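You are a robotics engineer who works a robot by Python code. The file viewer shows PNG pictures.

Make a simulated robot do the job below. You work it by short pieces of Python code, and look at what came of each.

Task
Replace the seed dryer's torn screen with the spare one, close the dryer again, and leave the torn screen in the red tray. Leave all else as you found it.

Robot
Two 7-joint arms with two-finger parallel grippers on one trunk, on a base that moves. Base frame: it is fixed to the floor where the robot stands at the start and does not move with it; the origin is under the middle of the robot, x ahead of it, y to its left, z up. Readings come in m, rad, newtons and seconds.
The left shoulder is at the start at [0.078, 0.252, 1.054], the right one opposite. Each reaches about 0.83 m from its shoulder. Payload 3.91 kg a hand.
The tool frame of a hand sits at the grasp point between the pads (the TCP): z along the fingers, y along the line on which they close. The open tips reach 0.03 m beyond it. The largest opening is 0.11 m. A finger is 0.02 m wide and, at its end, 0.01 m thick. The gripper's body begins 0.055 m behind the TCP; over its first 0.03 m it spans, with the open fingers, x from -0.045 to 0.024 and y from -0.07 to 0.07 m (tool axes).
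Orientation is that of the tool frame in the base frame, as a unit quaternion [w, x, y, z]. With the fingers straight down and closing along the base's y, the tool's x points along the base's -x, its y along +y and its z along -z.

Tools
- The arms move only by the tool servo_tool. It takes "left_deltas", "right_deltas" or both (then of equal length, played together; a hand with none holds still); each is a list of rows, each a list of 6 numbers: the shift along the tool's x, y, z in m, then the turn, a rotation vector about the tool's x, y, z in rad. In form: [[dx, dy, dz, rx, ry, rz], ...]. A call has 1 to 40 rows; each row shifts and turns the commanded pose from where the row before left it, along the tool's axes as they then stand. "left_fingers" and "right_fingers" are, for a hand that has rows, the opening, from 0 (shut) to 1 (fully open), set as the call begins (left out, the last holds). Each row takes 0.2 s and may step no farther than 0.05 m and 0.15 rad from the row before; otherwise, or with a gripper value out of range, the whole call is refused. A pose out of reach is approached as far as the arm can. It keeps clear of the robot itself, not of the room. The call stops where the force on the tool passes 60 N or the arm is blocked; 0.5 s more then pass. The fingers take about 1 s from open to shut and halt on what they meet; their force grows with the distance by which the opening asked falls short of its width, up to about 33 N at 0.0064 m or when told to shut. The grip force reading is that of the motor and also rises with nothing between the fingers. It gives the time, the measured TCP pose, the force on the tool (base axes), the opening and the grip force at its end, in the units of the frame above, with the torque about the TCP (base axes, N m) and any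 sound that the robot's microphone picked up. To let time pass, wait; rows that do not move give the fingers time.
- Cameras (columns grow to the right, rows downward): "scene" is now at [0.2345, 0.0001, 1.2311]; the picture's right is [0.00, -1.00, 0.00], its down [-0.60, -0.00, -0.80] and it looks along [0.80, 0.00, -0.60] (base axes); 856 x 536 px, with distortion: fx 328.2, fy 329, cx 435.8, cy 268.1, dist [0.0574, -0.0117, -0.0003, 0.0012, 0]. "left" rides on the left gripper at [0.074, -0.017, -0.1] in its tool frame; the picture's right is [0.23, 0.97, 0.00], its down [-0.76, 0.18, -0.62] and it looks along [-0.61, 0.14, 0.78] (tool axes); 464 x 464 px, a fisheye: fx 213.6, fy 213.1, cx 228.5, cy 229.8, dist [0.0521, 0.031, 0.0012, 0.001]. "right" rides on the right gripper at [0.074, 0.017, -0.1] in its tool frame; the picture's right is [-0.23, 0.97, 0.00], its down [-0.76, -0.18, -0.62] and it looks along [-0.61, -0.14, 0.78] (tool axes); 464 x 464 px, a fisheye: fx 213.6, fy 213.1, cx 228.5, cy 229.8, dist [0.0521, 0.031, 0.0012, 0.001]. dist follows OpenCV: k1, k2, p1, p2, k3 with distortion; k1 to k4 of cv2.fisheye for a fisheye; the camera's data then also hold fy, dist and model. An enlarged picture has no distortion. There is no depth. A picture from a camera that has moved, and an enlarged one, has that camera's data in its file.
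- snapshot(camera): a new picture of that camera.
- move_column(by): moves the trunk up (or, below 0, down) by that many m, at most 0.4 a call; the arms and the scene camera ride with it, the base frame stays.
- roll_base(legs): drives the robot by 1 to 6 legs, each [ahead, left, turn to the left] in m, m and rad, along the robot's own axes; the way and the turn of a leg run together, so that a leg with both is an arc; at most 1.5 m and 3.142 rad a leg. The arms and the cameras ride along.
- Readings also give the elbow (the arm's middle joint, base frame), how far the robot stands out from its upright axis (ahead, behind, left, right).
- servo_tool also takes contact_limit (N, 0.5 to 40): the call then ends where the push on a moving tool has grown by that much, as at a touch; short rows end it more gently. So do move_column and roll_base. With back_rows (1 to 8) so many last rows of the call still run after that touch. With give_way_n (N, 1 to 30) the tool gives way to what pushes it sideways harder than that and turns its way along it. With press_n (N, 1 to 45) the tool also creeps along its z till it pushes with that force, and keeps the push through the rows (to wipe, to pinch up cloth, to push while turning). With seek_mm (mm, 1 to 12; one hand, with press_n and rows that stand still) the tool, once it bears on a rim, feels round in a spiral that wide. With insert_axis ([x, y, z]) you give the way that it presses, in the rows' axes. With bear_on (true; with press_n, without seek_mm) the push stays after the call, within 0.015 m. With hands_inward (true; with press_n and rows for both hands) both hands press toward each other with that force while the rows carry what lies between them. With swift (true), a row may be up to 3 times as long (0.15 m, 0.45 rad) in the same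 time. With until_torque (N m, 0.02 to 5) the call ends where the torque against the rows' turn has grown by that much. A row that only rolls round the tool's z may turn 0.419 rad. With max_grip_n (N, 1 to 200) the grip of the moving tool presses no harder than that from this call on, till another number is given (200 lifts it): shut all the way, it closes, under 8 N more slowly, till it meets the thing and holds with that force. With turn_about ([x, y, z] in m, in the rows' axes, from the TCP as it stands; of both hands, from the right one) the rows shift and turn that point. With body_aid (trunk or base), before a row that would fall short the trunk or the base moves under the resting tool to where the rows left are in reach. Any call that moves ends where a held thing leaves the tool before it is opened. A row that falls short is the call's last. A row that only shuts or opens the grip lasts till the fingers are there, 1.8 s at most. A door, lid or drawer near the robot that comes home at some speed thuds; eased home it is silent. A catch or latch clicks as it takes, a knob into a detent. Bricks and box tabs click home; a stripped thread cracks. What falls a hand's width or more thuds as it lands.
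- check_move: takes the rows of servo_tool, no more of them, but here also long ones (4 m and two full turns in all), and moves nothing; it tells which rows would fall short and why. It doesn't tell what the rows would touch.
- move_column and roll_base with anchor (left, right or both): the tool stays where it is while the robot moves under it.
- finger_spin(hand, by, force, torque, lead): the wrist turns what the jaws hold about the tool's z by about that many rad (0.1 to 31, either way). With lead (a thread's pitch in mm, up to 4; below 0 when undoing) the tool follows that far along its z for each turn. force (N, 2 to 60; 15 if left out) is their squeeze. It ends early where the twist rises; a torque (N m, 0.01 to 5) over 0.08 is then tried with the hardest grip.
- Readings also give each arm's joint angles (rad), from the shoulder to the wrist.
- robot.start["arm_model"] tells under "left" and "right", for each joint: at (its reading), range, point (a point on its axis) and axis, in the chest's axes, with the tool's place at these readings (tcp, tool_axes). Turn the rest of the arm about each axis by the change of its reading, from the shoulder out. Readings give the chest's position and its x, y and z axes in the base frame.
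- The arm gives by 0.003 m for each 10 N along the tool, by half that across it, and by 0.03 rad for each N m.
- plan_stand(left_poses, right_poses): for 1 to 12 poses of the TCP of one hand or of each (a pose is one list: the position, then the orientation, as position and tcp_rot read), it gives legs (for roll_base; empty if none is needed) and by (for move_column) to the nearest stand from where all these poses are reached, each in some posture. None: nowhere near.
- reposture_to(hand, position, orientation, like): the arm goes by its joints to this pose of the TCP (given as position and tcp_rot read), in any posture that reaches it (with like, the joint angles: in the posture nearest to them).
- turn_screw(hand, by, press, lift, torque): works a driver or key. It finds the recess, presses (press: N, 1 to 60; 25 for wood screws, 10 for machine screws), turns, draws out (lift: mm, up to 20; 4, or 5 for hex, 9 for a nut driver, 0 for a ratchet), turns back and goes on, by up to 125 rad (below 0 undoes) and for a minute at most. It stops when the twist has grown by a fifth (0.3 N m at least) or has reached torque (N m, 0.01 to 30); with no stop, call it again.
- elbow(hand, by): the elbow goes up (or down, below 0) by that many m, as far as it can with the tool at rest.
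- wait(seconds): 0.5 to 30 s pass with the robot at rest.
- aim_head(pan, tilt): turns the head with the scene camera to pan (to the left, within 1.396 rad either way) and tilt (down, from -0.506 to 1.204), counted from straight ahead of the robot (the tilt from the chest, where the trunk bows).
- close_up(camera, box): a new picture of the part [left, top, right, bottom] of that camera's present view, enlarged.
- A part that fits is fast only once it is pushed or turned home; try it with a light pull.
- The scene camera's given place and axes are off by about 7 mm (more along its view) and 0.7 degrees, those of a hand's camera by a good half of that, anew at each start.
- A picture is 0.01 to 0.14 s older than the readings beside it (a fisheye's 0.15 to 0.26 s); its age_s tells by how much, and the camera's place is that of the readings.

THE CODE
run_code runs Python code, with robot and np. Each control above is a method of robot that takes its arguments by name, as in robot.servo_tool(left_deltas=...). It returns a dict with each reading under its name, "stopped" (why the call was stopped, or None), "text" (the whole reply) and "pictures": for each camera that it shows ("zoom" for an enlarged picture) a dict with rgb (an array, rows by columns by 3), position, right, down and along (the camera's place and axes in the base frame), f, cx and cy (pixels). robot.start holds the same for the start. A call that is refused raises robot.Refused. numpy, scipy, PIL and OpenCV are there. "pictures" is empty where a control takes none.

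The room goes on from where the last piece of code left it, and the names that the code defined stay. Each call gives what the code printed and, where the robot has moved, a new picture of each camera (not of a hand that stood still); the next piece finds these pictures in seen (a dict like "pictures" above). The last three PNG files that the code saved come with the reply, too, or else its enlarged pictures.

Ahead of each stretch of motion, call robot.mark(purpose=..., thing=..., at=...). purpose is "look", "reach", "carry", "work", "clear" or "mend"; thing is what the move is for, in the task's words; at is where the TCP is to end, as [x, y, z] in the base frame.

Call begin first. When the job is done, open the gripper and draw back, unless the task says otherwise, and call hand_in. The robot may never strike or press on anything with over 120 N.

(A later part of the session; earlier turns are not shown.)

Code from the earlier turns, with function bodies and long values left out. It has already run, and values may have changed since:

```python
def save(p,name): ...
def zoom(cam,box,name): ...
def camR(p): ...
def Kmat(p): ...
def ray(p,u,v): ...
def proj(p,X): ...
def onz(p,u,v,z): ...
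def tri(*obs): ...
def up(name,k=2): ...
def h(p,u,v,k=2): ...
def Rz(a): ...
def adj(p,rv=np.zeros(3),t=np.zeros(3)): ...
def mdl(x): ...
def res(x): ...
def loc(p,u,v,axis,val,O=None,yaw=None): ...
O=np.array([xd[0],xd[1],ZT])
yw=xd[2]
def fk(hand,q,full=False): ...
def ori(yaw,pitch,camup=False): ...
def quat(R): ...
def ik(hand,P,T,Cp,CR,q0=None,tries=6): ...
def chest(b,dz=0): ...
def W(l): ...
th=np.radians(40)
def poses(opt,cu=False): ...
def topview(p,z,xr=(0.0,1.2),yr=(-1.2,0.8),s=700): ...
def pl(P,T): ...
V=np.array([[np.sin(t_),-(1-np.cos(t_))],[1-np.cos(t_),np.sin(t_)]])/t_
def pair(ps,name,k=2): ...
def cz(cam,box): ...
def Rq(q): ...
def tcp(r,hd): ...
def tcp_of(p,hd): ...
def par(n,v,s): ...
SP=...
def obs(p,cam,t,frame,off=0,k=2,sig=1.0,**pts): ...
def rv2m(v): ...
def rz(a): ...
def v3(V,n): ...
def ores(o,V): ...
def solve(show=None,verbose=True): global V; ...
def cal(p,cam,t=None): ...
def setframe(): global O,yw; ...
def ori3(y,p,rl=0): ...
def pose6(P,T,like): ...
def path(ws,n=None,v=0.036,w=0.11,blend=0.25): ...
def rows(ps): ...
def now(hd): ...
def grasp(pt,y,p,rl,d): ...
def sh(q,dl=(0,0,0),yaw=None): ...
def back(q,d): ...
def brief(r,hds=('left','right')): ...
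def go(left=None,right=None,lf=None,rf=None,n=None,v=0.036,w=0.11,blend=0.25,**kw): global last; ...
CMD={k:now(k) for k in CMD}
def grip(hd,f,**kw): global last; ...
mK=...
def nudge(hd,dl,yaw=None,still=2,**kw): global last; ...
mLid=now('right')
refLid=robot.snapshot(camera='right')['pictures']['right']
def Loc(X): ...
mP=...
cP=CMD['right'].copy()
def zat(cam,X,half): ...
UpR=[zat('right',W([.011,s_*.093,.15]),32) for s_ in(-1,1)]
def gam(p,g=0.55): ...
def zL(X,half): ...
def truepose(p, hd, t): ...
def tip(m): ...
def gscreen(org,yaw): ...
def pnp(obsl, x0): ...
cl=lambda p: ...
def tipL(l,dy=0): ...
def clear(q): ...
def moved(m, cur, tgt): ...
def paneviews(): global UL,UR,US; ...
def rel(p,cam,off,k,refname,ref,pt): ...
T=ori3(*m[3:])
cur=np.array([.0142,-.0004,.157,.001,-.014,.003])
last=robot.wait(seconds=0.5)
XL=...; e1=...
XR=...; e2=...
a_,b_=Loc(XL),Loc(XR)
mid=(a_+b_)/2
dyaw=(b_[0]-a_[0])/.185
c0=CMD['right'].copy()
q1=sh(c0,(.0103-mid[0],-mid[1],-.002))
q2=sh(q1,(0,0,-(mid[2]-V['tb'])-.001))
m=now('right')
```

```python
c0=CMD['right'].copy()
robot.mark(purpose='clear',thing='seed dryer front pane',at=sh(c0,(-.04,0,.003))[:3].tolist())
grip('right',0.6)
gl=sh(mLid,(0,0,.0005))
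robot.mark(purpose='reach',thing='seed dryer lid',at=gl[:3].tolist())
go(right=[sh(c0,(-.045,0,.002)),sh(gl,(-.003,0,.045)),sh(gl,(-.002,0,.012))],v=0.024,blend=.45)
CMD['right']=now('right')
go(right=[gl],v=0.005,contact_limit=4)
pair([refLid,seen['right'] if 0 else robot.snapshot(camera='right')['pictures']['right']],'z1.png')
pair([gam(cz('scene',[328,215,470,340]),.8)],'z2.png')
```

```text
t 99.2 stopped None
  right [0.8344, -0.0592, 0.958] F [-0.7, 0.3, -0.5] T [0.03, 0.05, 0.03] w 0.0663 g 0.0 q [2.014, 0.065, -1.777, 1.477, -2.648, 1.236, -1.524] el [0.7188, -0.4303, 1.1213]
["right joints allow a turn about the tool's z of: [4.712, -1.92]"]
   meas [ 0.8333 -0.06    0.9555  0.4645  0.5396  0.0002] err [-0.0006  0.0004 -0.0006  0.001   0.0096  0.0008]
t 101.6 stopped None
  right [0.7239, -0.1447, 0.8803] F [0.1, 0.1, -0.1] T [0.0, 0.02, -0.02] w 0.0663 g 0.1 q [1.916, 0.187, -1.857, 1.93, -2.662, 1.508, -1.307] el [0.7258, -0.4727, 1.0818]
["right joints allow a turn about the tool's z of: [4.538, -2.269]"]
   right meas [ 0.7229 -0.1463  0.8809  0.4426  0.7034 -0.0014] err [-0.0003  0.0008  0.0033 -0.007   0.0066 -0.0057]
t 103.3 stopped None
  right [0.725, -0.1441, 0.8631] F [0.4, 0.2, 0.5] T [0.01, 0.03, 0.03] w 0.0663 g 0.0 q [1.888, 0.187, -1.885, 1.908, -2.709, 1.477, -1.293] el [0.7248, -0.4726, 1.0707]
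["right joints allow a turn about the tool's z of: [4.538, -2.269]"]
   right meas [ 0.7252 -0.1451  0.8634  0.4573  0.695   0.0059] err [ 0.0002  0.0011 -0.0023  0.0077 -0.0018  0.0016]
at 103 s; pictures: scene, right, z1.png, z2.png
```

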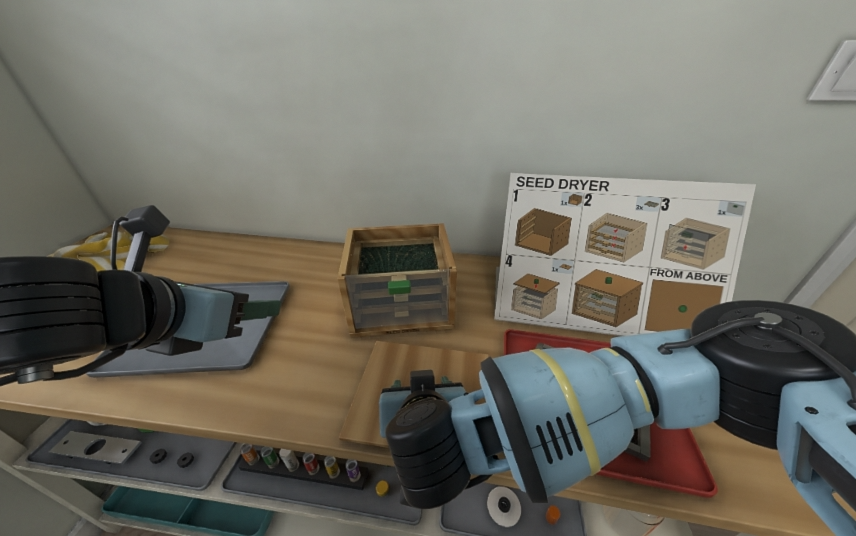

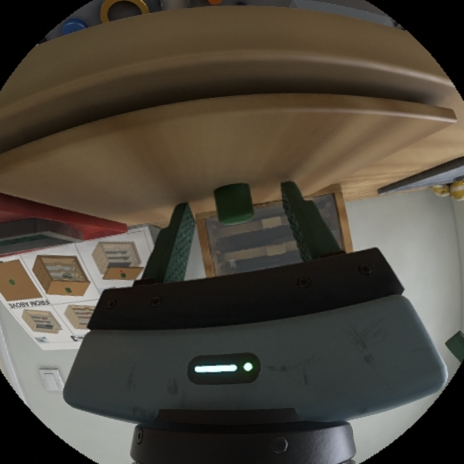

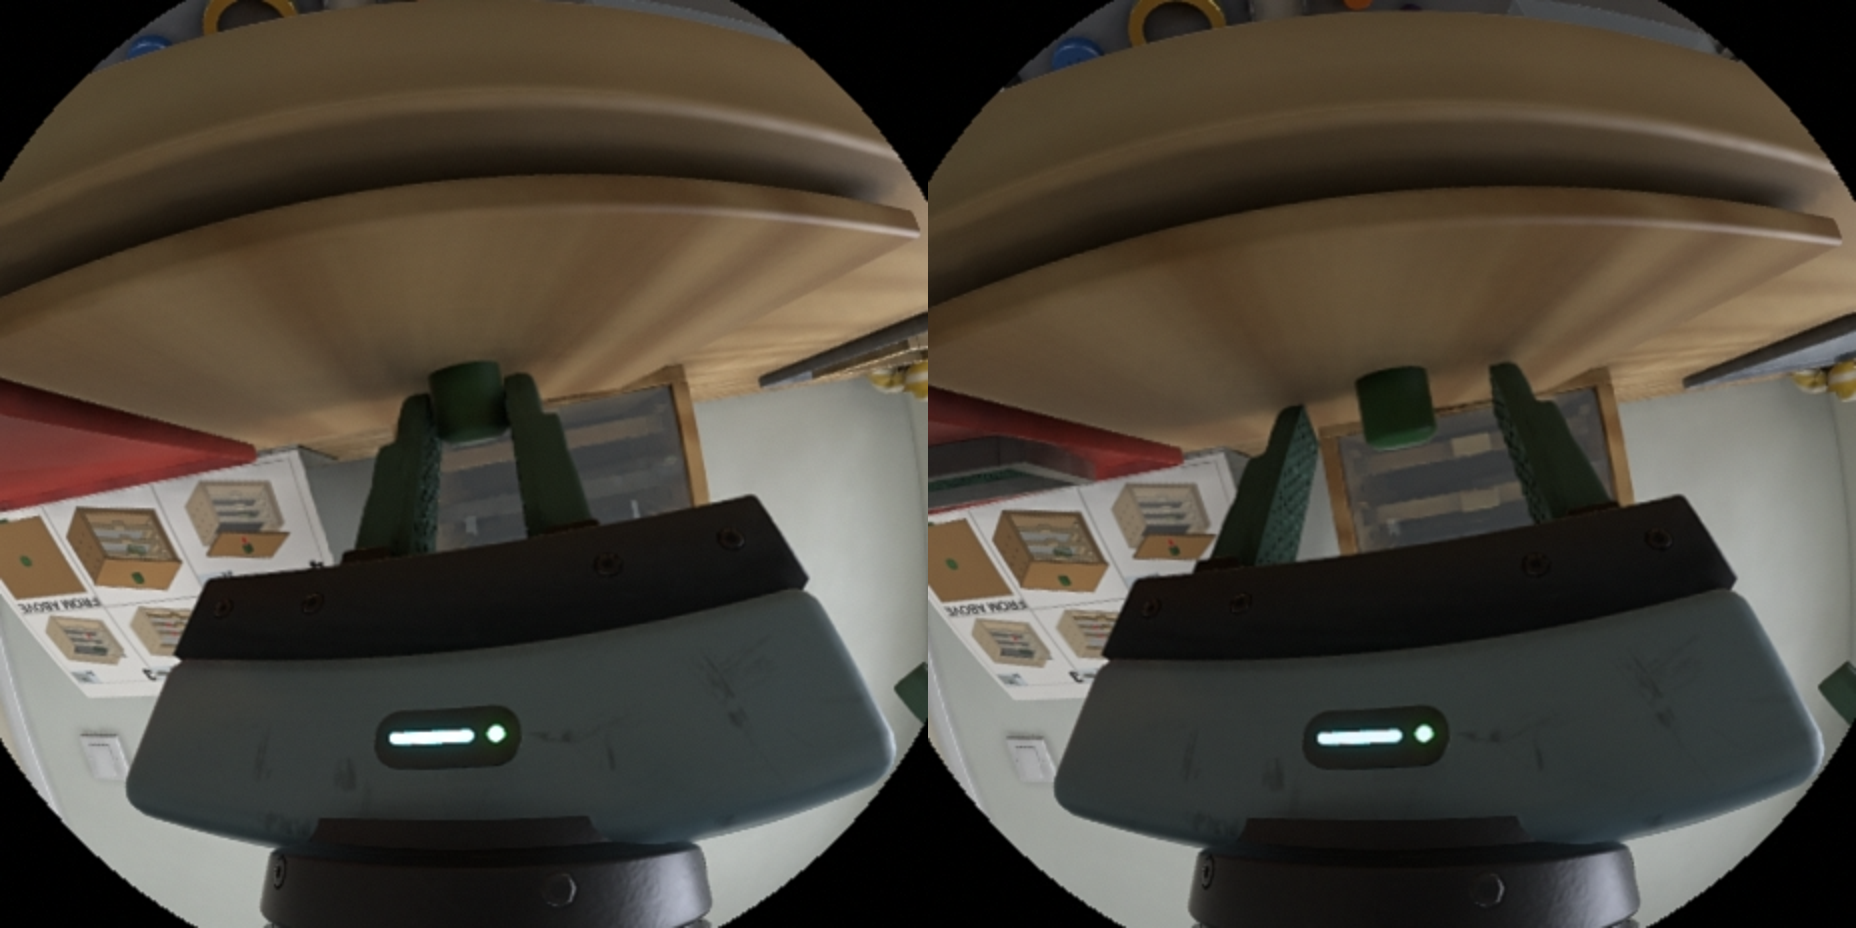

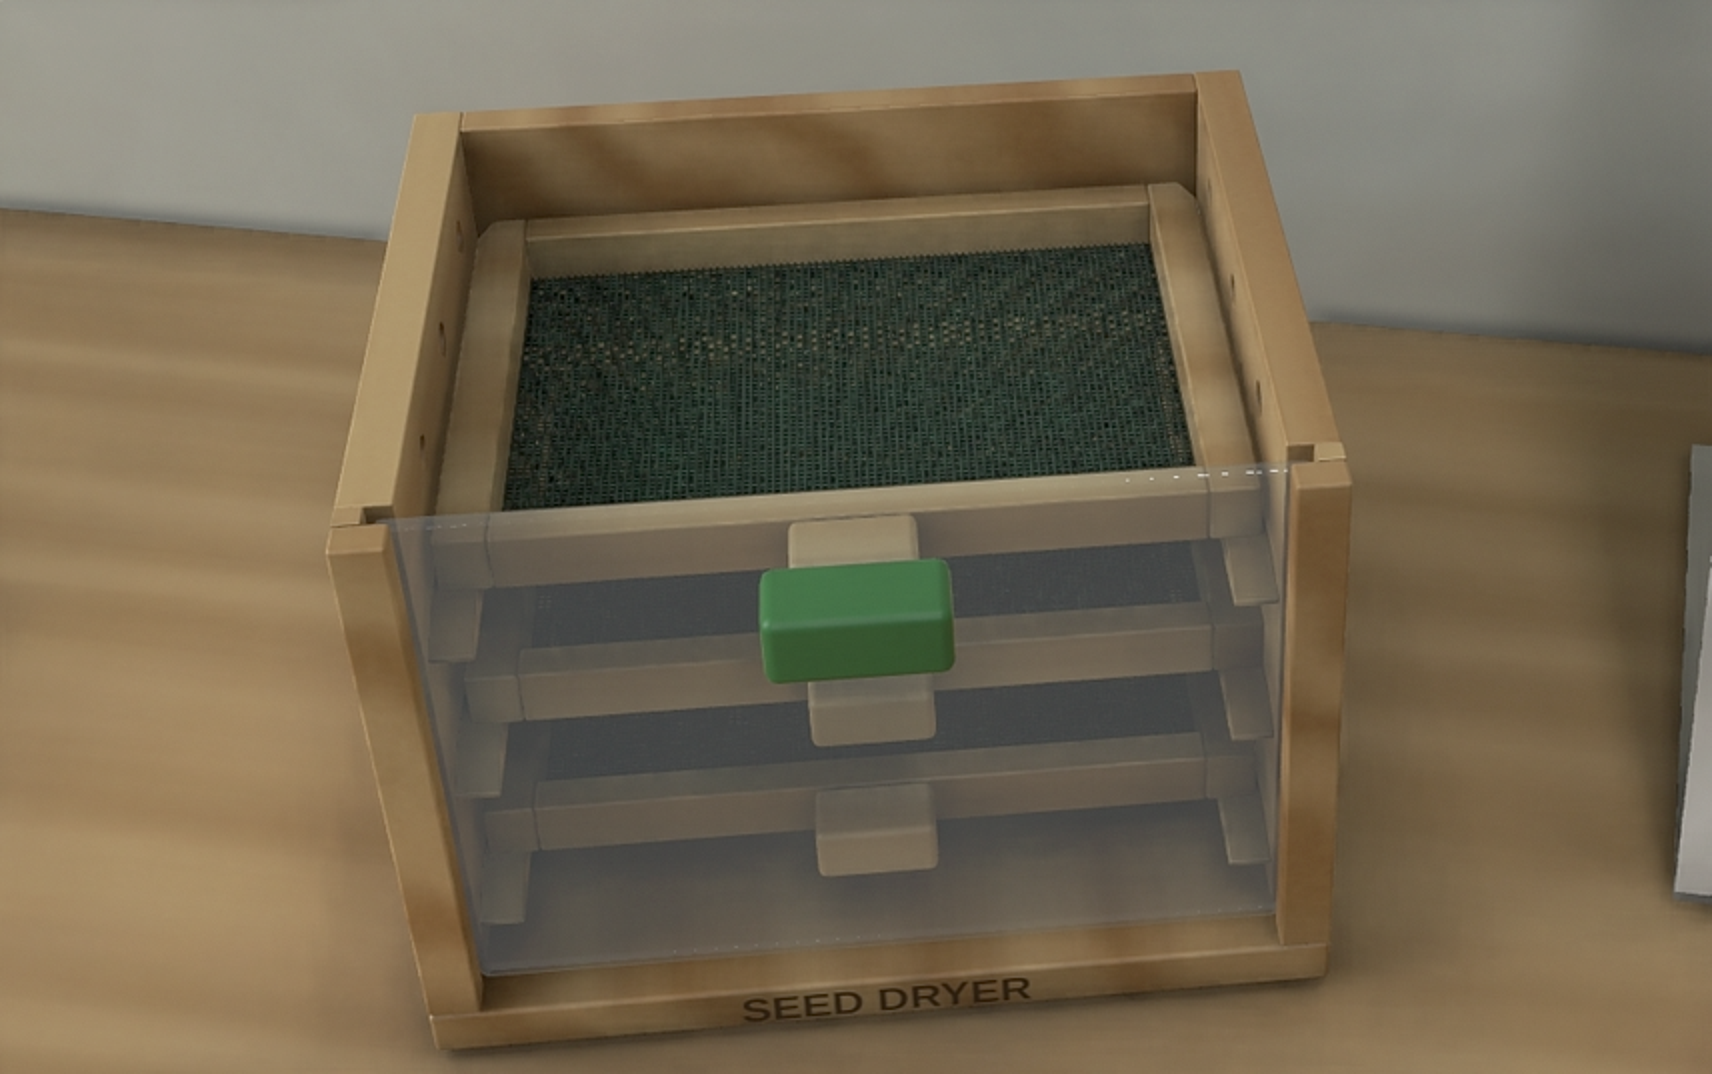

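```python
m=grip('right',0.0)
assert 0.022<last['right_gripper_width']<0.028
CMD['right']=m.copy()
D=ori3(*mK[3:])@ori3(*mLid[3:]).T
seat=pose6(mK[:3]+D@(m[:3]-mLid[:3]),D@ori3(*m[3:]),mK[3:]);print(seat,mK)
up1=m.copy();up1[2]=seat[2]+.05
ws=[up1,sh(seat,(0,0,.04)),sh(seat,(0,0,.011))]
ps=path([m]+ws,v=.03,blend=.15)
print([(round(float(Loc(q[:3])[0]),3),round(float(q[2]-seat[2]),3)) for q in ps])
robot.mark(purpose='carry',thing='seed dryer lid',at=seat[:3].tolist())
go(right=ws,v=.03,blend=.15)
last=robot.wait(seconds=0.5);print(now('right')-seat)
def lidviews():
    global LS,LL,LR
    LS=cz('scene',[328,208,470,300]);pair([LS],'z1.png')
    LL=[zat('left',W(x),24) for x in ([.175,.105,.155],[0,.105,.155],[0,-.105,.155])];pair(LL[:2],'z2.png');pair(LL[2:],'z3.png')
lidviews()
```

```text
t 104.1 stopped None
  right [0.7252, -0.1445, 0.8633] F [-0.1, -0.6, 0.7] T [0.01, -0.07, 0.04] w 0.0253 g 33.0 q [1.89, 0.187, -1.885, 1.908, -2.709, 1.477, -1.295] el [0.7278, -0.4758, 1.0778]
["right joints allow a turn about the tool's z of: [4.538, -2.269]"]
   meas [ 0.7254 -0.1455  0.8636  0.4574  0.6948  0.0053] err [ 0.0004  0.0007 -0.0021  0.0079 -0.002   0.001 ]
[ 0.9223 -0.0187  1.0063  0.7258  0.6973  0.005 ] [ 0.9221 -0.0195  1.0079  0.7179  0.6993  0.0039]
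[(-0.159, -0.143), (-0.159, -0.138), (-0.159, -0.122), (-0.159, -0.097), (-0.159, -0.067), (-0.159, -0.036), (-0.159, -0.006), (-0.158, 0.024), (-0.149, 0.045), (-0.123, 0.048), (-0.093, 0.047), (-0.063, 0.046), (-0.033, 0.045), (-0.002, 0.043), (0.028, 0.042), (0.058, 0.041), (0.074, 0.031), (0.074, 0.016), (0.074, 0.011)]
t 108.1 stopped None
  right [0.9245, -0.0184, 1.0208] F [0.4, 0.3, -2.5] T [-0.01, 0.06, 0.01] w 0.0252 g 32.6 q [2.061, -0.026, -1.581, 0.929, -2.128, 0.876, -2.342] el [0.7029, -0.4037, 1.1386]
["right joints allow a turn about the tool's z of: [5.76, -0.698]"]
   right meas [ 0.925  -0.0188  1.0189  0.727   0.6957  0.0084] err [ 0.0027 -0.0001  0.0015  0.0012 -0.0016  0.0034]
[ 0.0028 -0.0002  0.0126  0.0008 -0.0009  0.0036]
at 109 s; pictures: scene, right, z1.png, z2.png, z3.png
```

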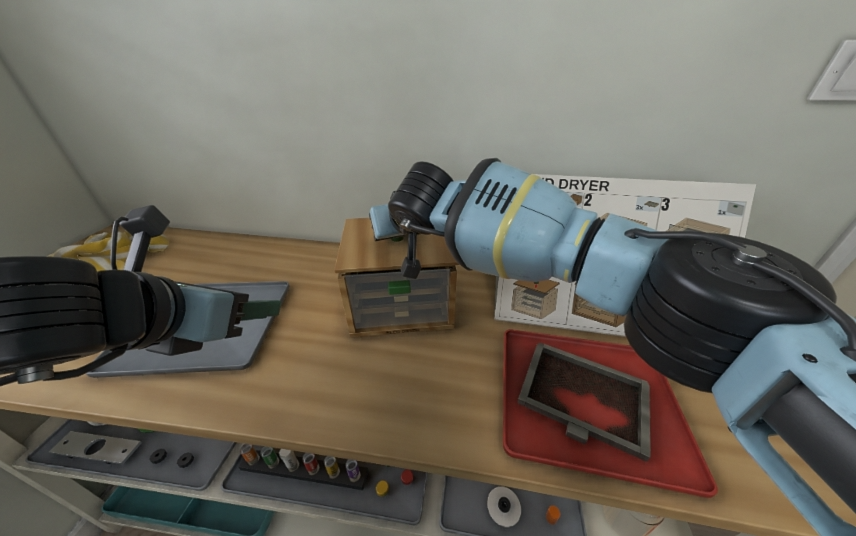

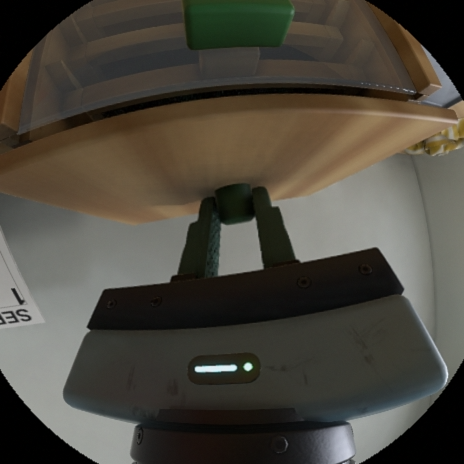

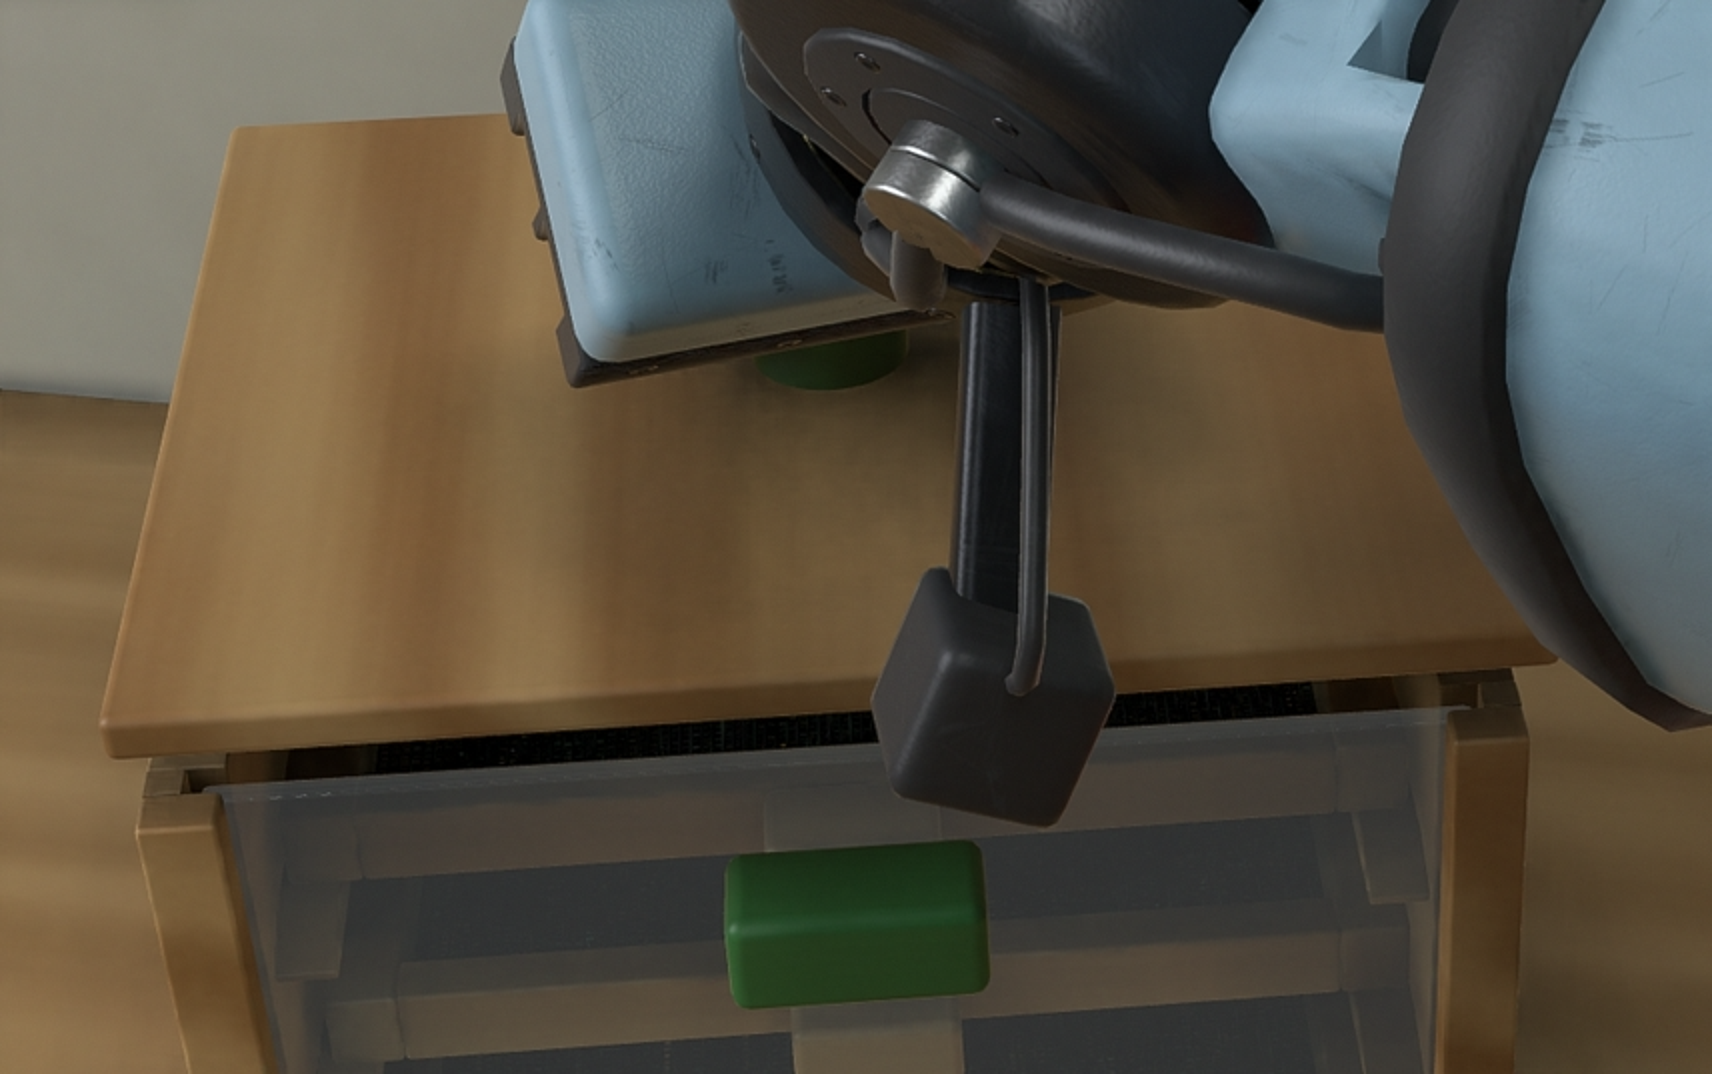

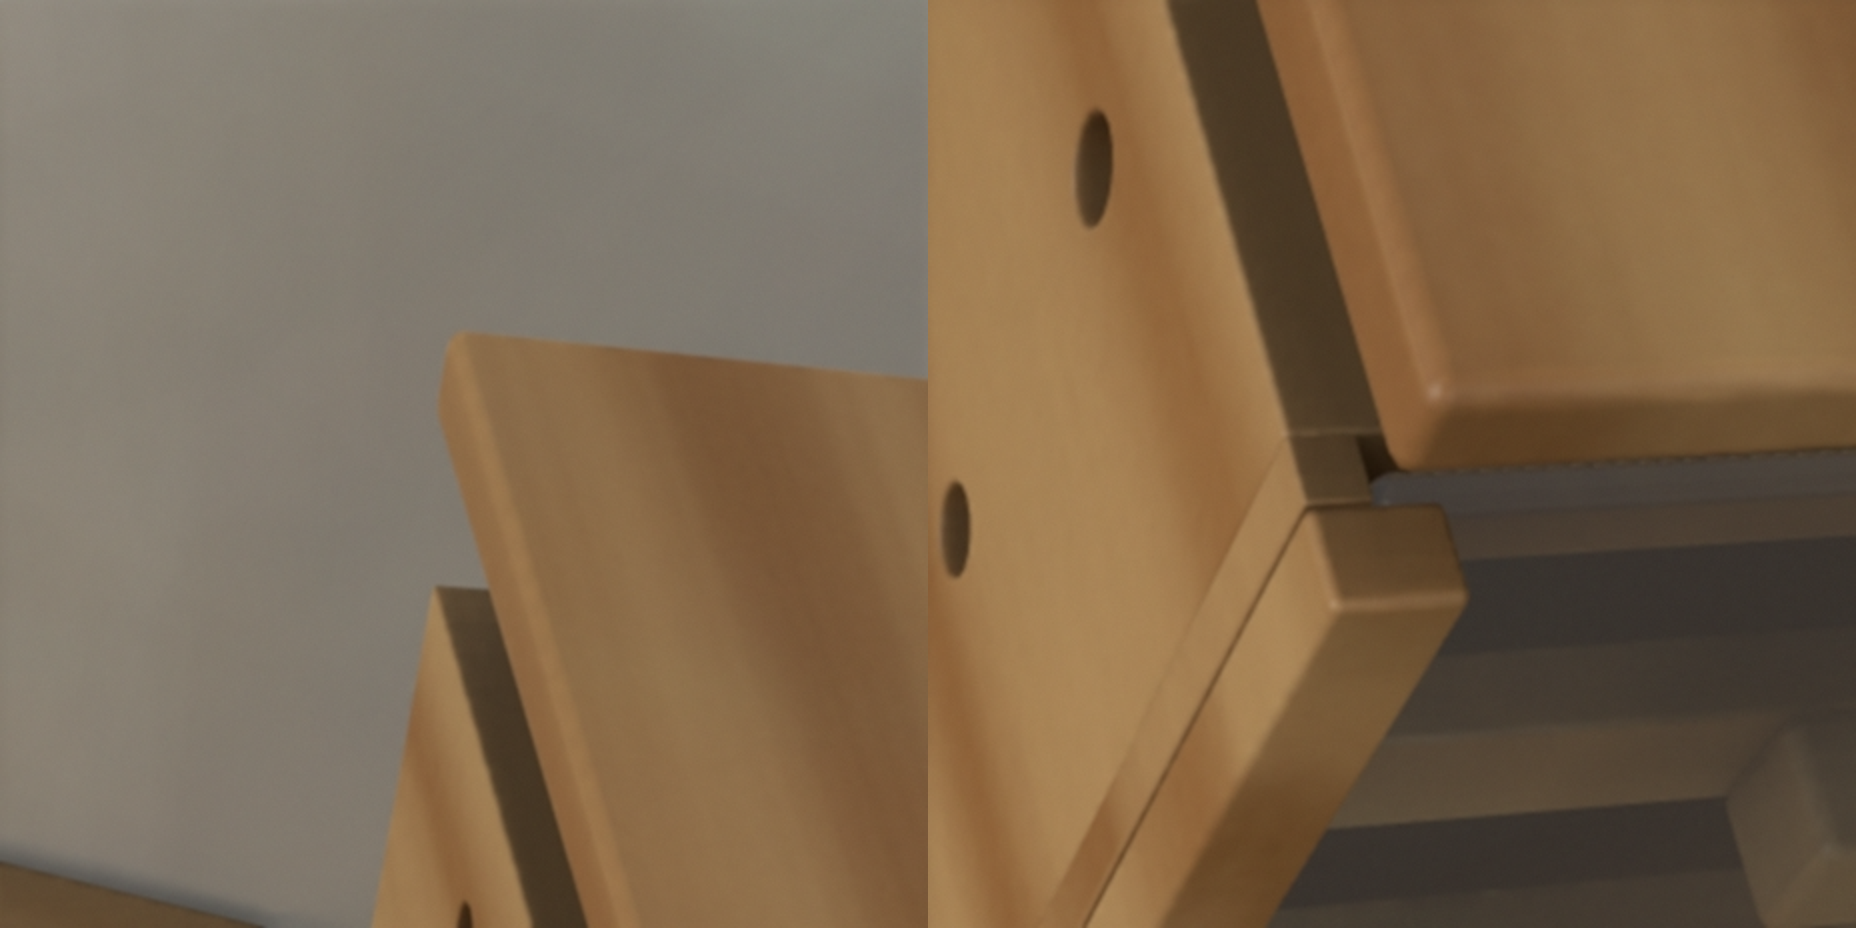

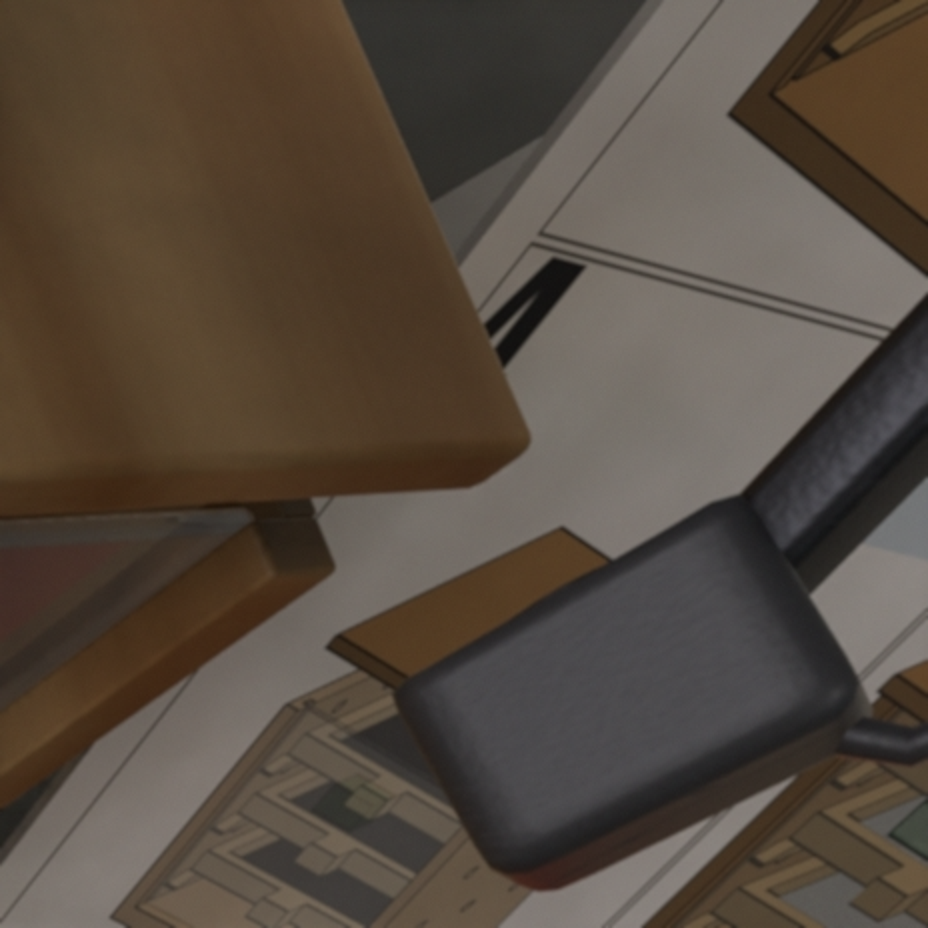

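```python
res_={}
for n,s_,l_ in (('lFL',('wFL',(136,832),(100,722)),(1,'wFL',(1334,609),(1438,402))),('lBL',('wFL',(136,832),(231,127)),(0,'wBL',(437,586),(451,329))),('lFRb',('wFR',(1531,736),(1560,662)),(2,'wFR',(336,571),(475,487)))):
    X,e=tri(rel(LS,'scene',0,2,*s_),rel(LL[l_[0]],'left',0,2,*l_[1:]));res_[n]=Loc(X)-eval(SP[n],{},V);print(n,res_[n],e)
    for dz in (.0125,):
        z=eval(SP[n],{},V)[2]+dz
        print('    at known z',loc(*rel(LS,'scene',0,2,*s_),2,z,O,yw)-eval(SP[n],{},V),loc(*rel(LL[l_[0]],'left',0,2,*l_[1:]),2,z,O,yw)-eval(SP[n],{},V))
m=now('right');print('by readings',rz(yw).T@(m[:3]-seat[:3]),m[3:]-seat[3:])
```

```text
lFL [ 0.002  -0.0012  0.0132] [0.0003, 0.0003]
    at known z [ 0.0035 -0.001   0.0125] [ 0.0023 -0.0015  0.0125]
lBL [ 0.0019 -0.0005  0.0126] [0.0001, 0.0001]
    at known z [ 0.0025 -0.0004  0.0125] [ 0.0019 -0.0006  0.0125]
lFRb [ 0.0026 -0.0011  0.0138] [0.0001, 0.0001]
    at known z [ 0.0044 -0.0015  0.0125] [ 0.0039 -0.0039  0.0125]
by readings [ 0.0024 -0.0015  0.0126] [ 0.0008 -0.0009  0.0036]
at 109 s; pictures: none, as the robot has not moved
```

```python
CMD['right']=m.copy();mHover=m.copy()
q1=sh(m,(-.0022,.001,-.004));q1[3]-=.003
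go(right=[q1,sh(q1,(0,0,-.0115))],v=0.002,contact_limit=5)
m=now('right');print('down by',mHover[2]-m[2],'vs seat',rz(yw).T@(m[:3]-seat[:3]))
lidviews()
```

```text
t 111.2 stopped stopped in row 10 (right hand): the force on the tool changed by as much as was asked; the commanded pose now lies on the row's line, as far along as the tool got
  right [0.9206, -0.0199, 1.0068] F [-0.9, -0.3, 0.1] T [0.0, -0.15, -0.06] w 0.0252 g 32.7 q [2.046, -0.017, -1.597, 0.955, -2.159, 0.866, -2.304] el [0.7082, -0.4084, 1.1353]
["right joints allow a turn about the tool's z of: [5.76, -0.698]", "stopped in row 10 (right hand): the force on the tool changed by as much as was asked; the commanded pose now lies on the row's line, as far along as the tool got"]
   right meas [ 0.9205 -0.02    1.0063  0.7237  0.693   0.0056] err [-0.0022 -0.001   0.003   0.0002 -0.0034 -0.003 ]
down by 0.012542766272052752 vs seat [-0.0022 -0.0003  0.    ]
at 111 s; pictures: scene, right, z1.png, z2.png, z3.png
```

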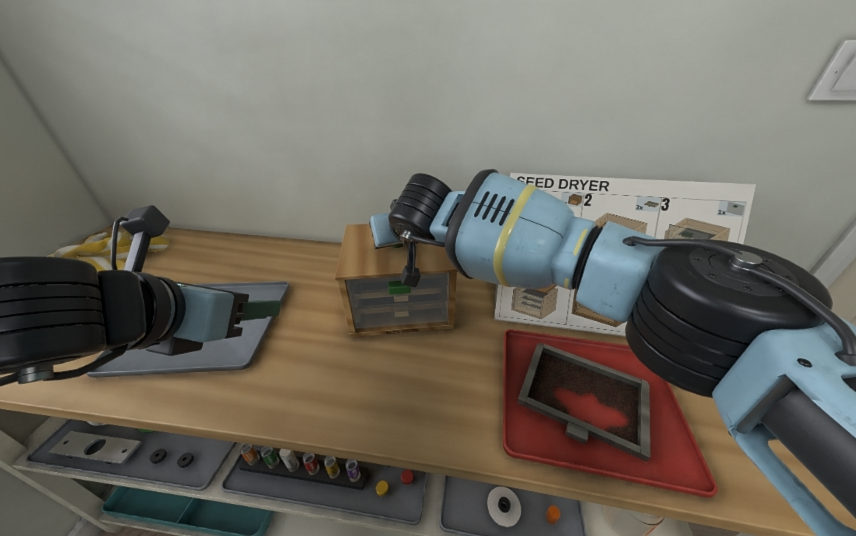

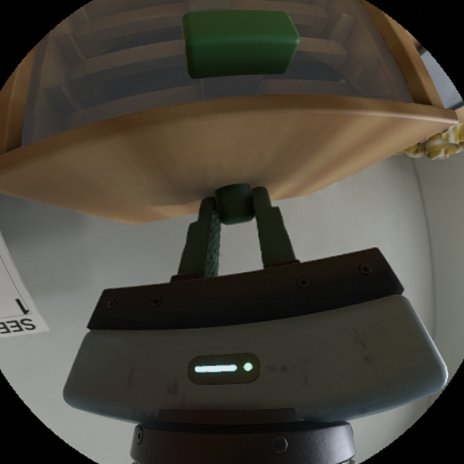

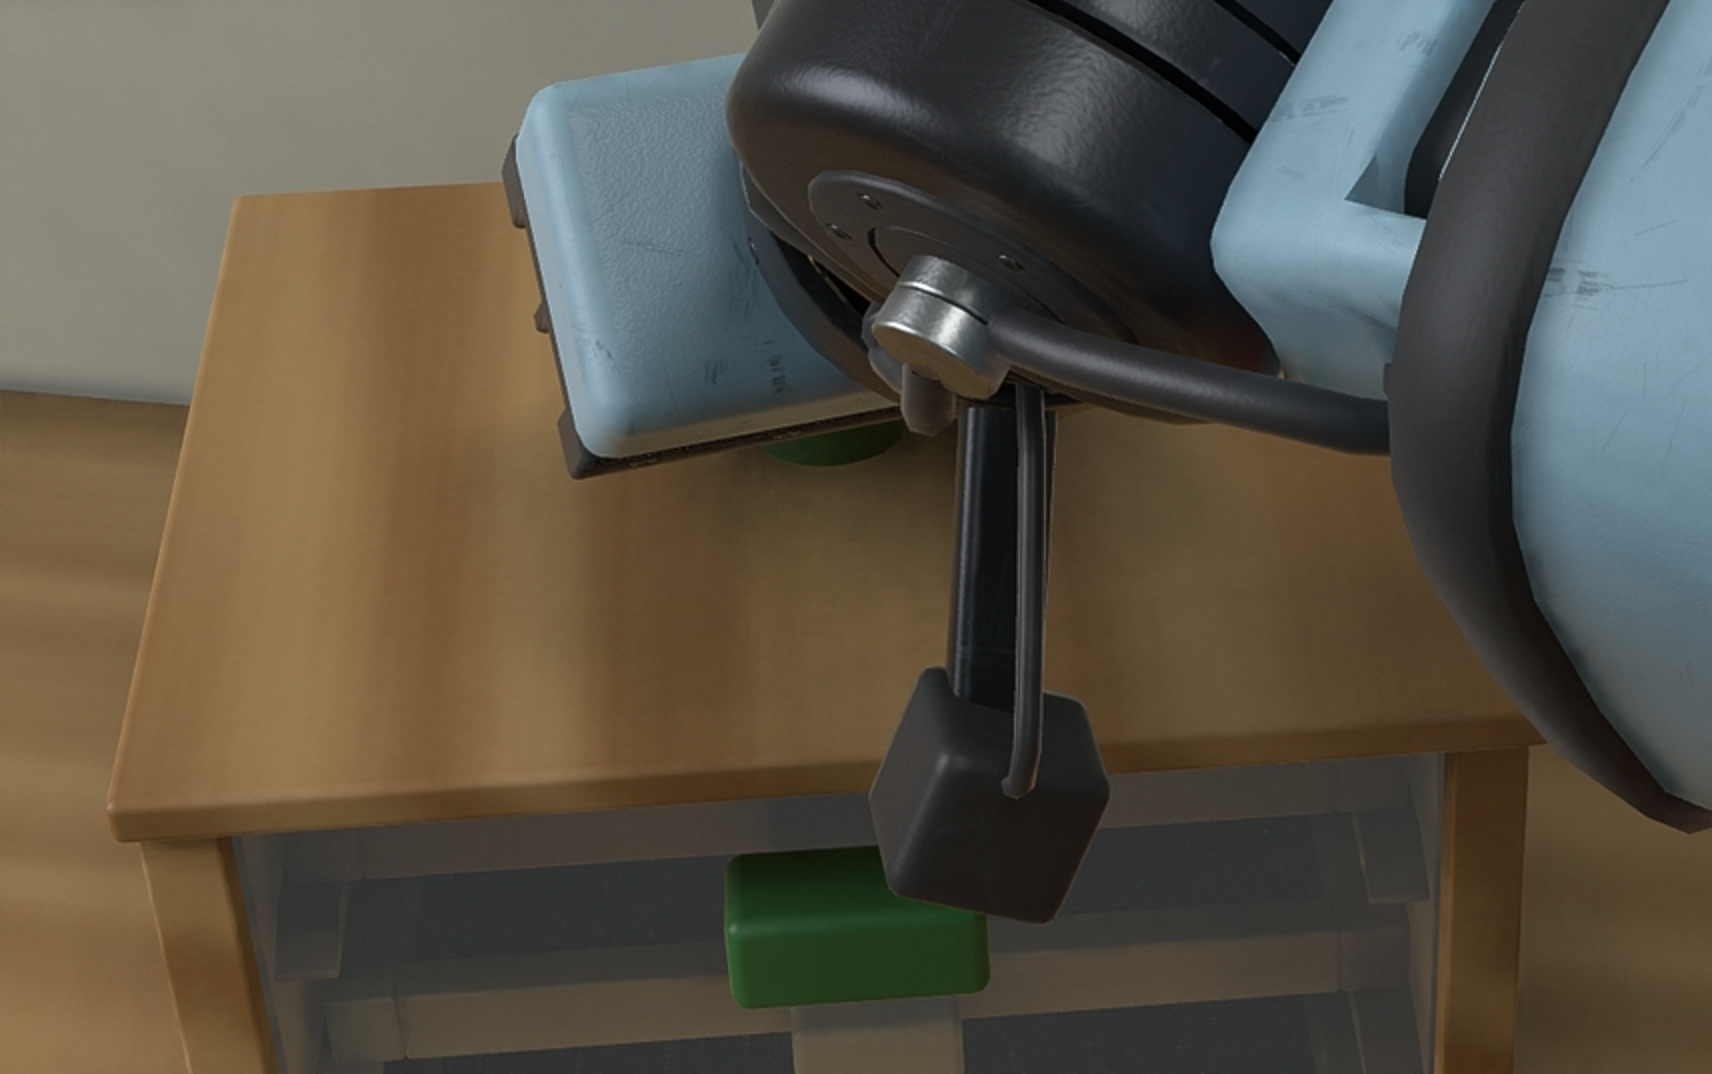

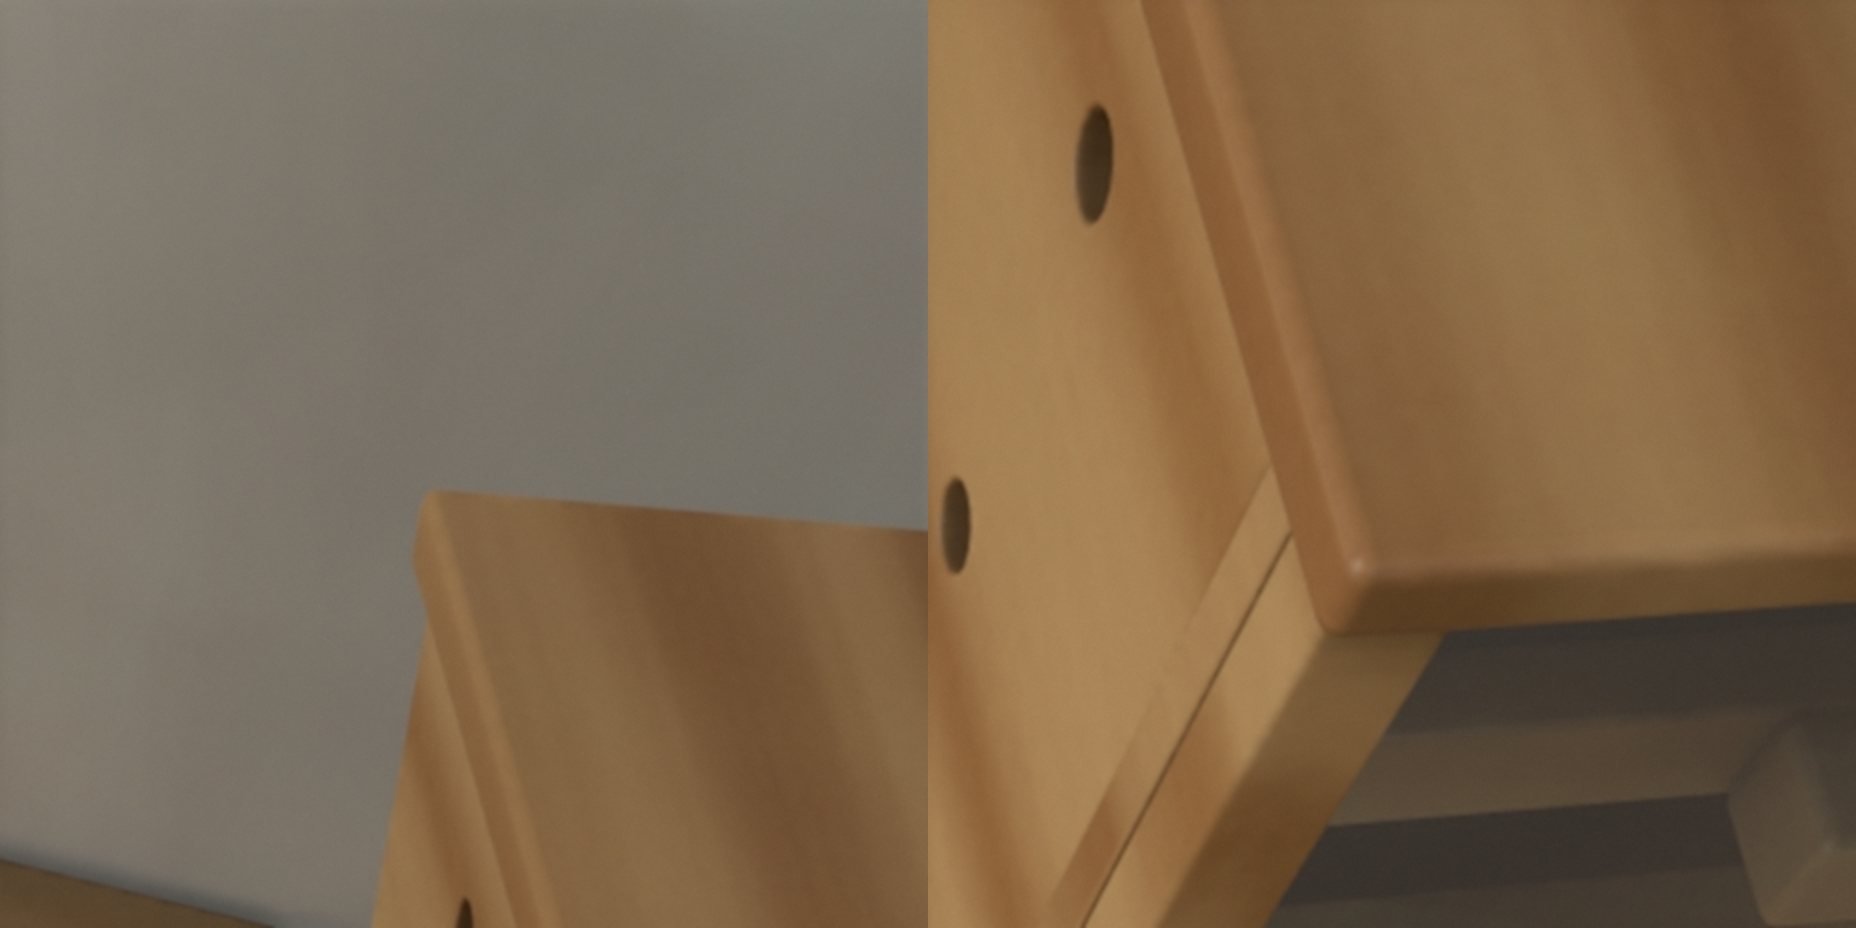

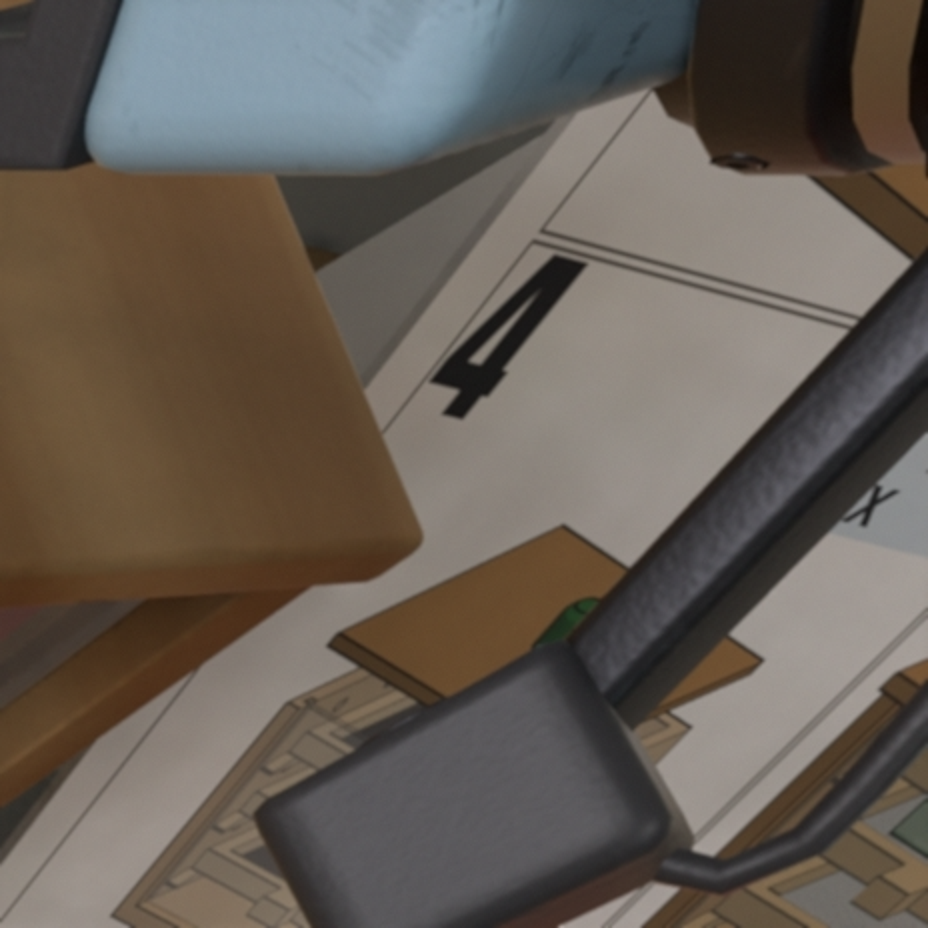

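```python
c0=CMD['right'].copy()
rest=np.r_[.76,-.30,1.10,0.65,th,0]
robot.mark(purpose='clear',thing='seed dryer lid',at=rest[:3].tolist())
grip('right',0.6)
go(right=[sh(back(c0,.05),(0,0,.012)),rest],rf=1.0,v=.03,blend=.4)
last=robot.wait(seconds=0.5)
DF=cz('scene',[330,212,470,345]);pair([DF],'z1.png')
LL=[zat('left',W(x),24) for x in ([.175,.105,.155],[0,.105,.155])];pair(LL,'z2.png')
pair([cz('scene',[490,320,730,500])],'z3.png',1)
sc=cal(DF,'scene',4)
for n in('lFL','lFR','lBL','lBR','bFL','bFR'): print(n,proj(sc,W(eval(SP[n],{},V)))[0]*2+.5)
```

```text
t 112.0 stopped None
  right [0.9209, -0.0201, 1.0068] F [-0.7, -0.4, 0.5] T [0.0, -0.01, 0.02] w 0.0654 g 0.0 q [2.046, -0.019, -1.595, 0.951, -2.154, 0.867, -2.307] el [0.707, -0.4047, 1.1337]
["right joints allow a turn about the tool's z of: [5.76, -0.698]"]
   meas [ 0.9201 -0.0201  1.0069  0.7237  0.6964  0.0077] err [-0.0003 -0.      0.0005 -0.      0.0034  0.0021]
t 115.1 stopped None
  right [0.759, -0.299, 1.1] F [-0.3, 0.5, 0.2] T [-0.01, -0.02, -0.02] w 0.1096 g 0.0 q [2.267, 0.843, -1.478, 2.344, -2.103, 1.356, -1.859] el [0.7086, -0.6888, 1.1914]
["right joints allow a turn about the tool's z of: [5.411, -1.222]"]
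   right meas [ 0.7597 -0.2993  1.0989  0.6546  0.7031  0.0093] err [-0.0003  0.0007 -0.0011  0.0046  0.005   0.0093]
lFL [327.8555 525.1111]
lFR [1329.5777  458.0553]
lBL [419.5356 102.3919]
lBR [1216.7396   60.1924]
bFL [ 454.1352 1011.3283]
bFR [1291.3267  941.3463]
at 116 s; pictures: scene, right, z1.png, z2.png, z3.png
```

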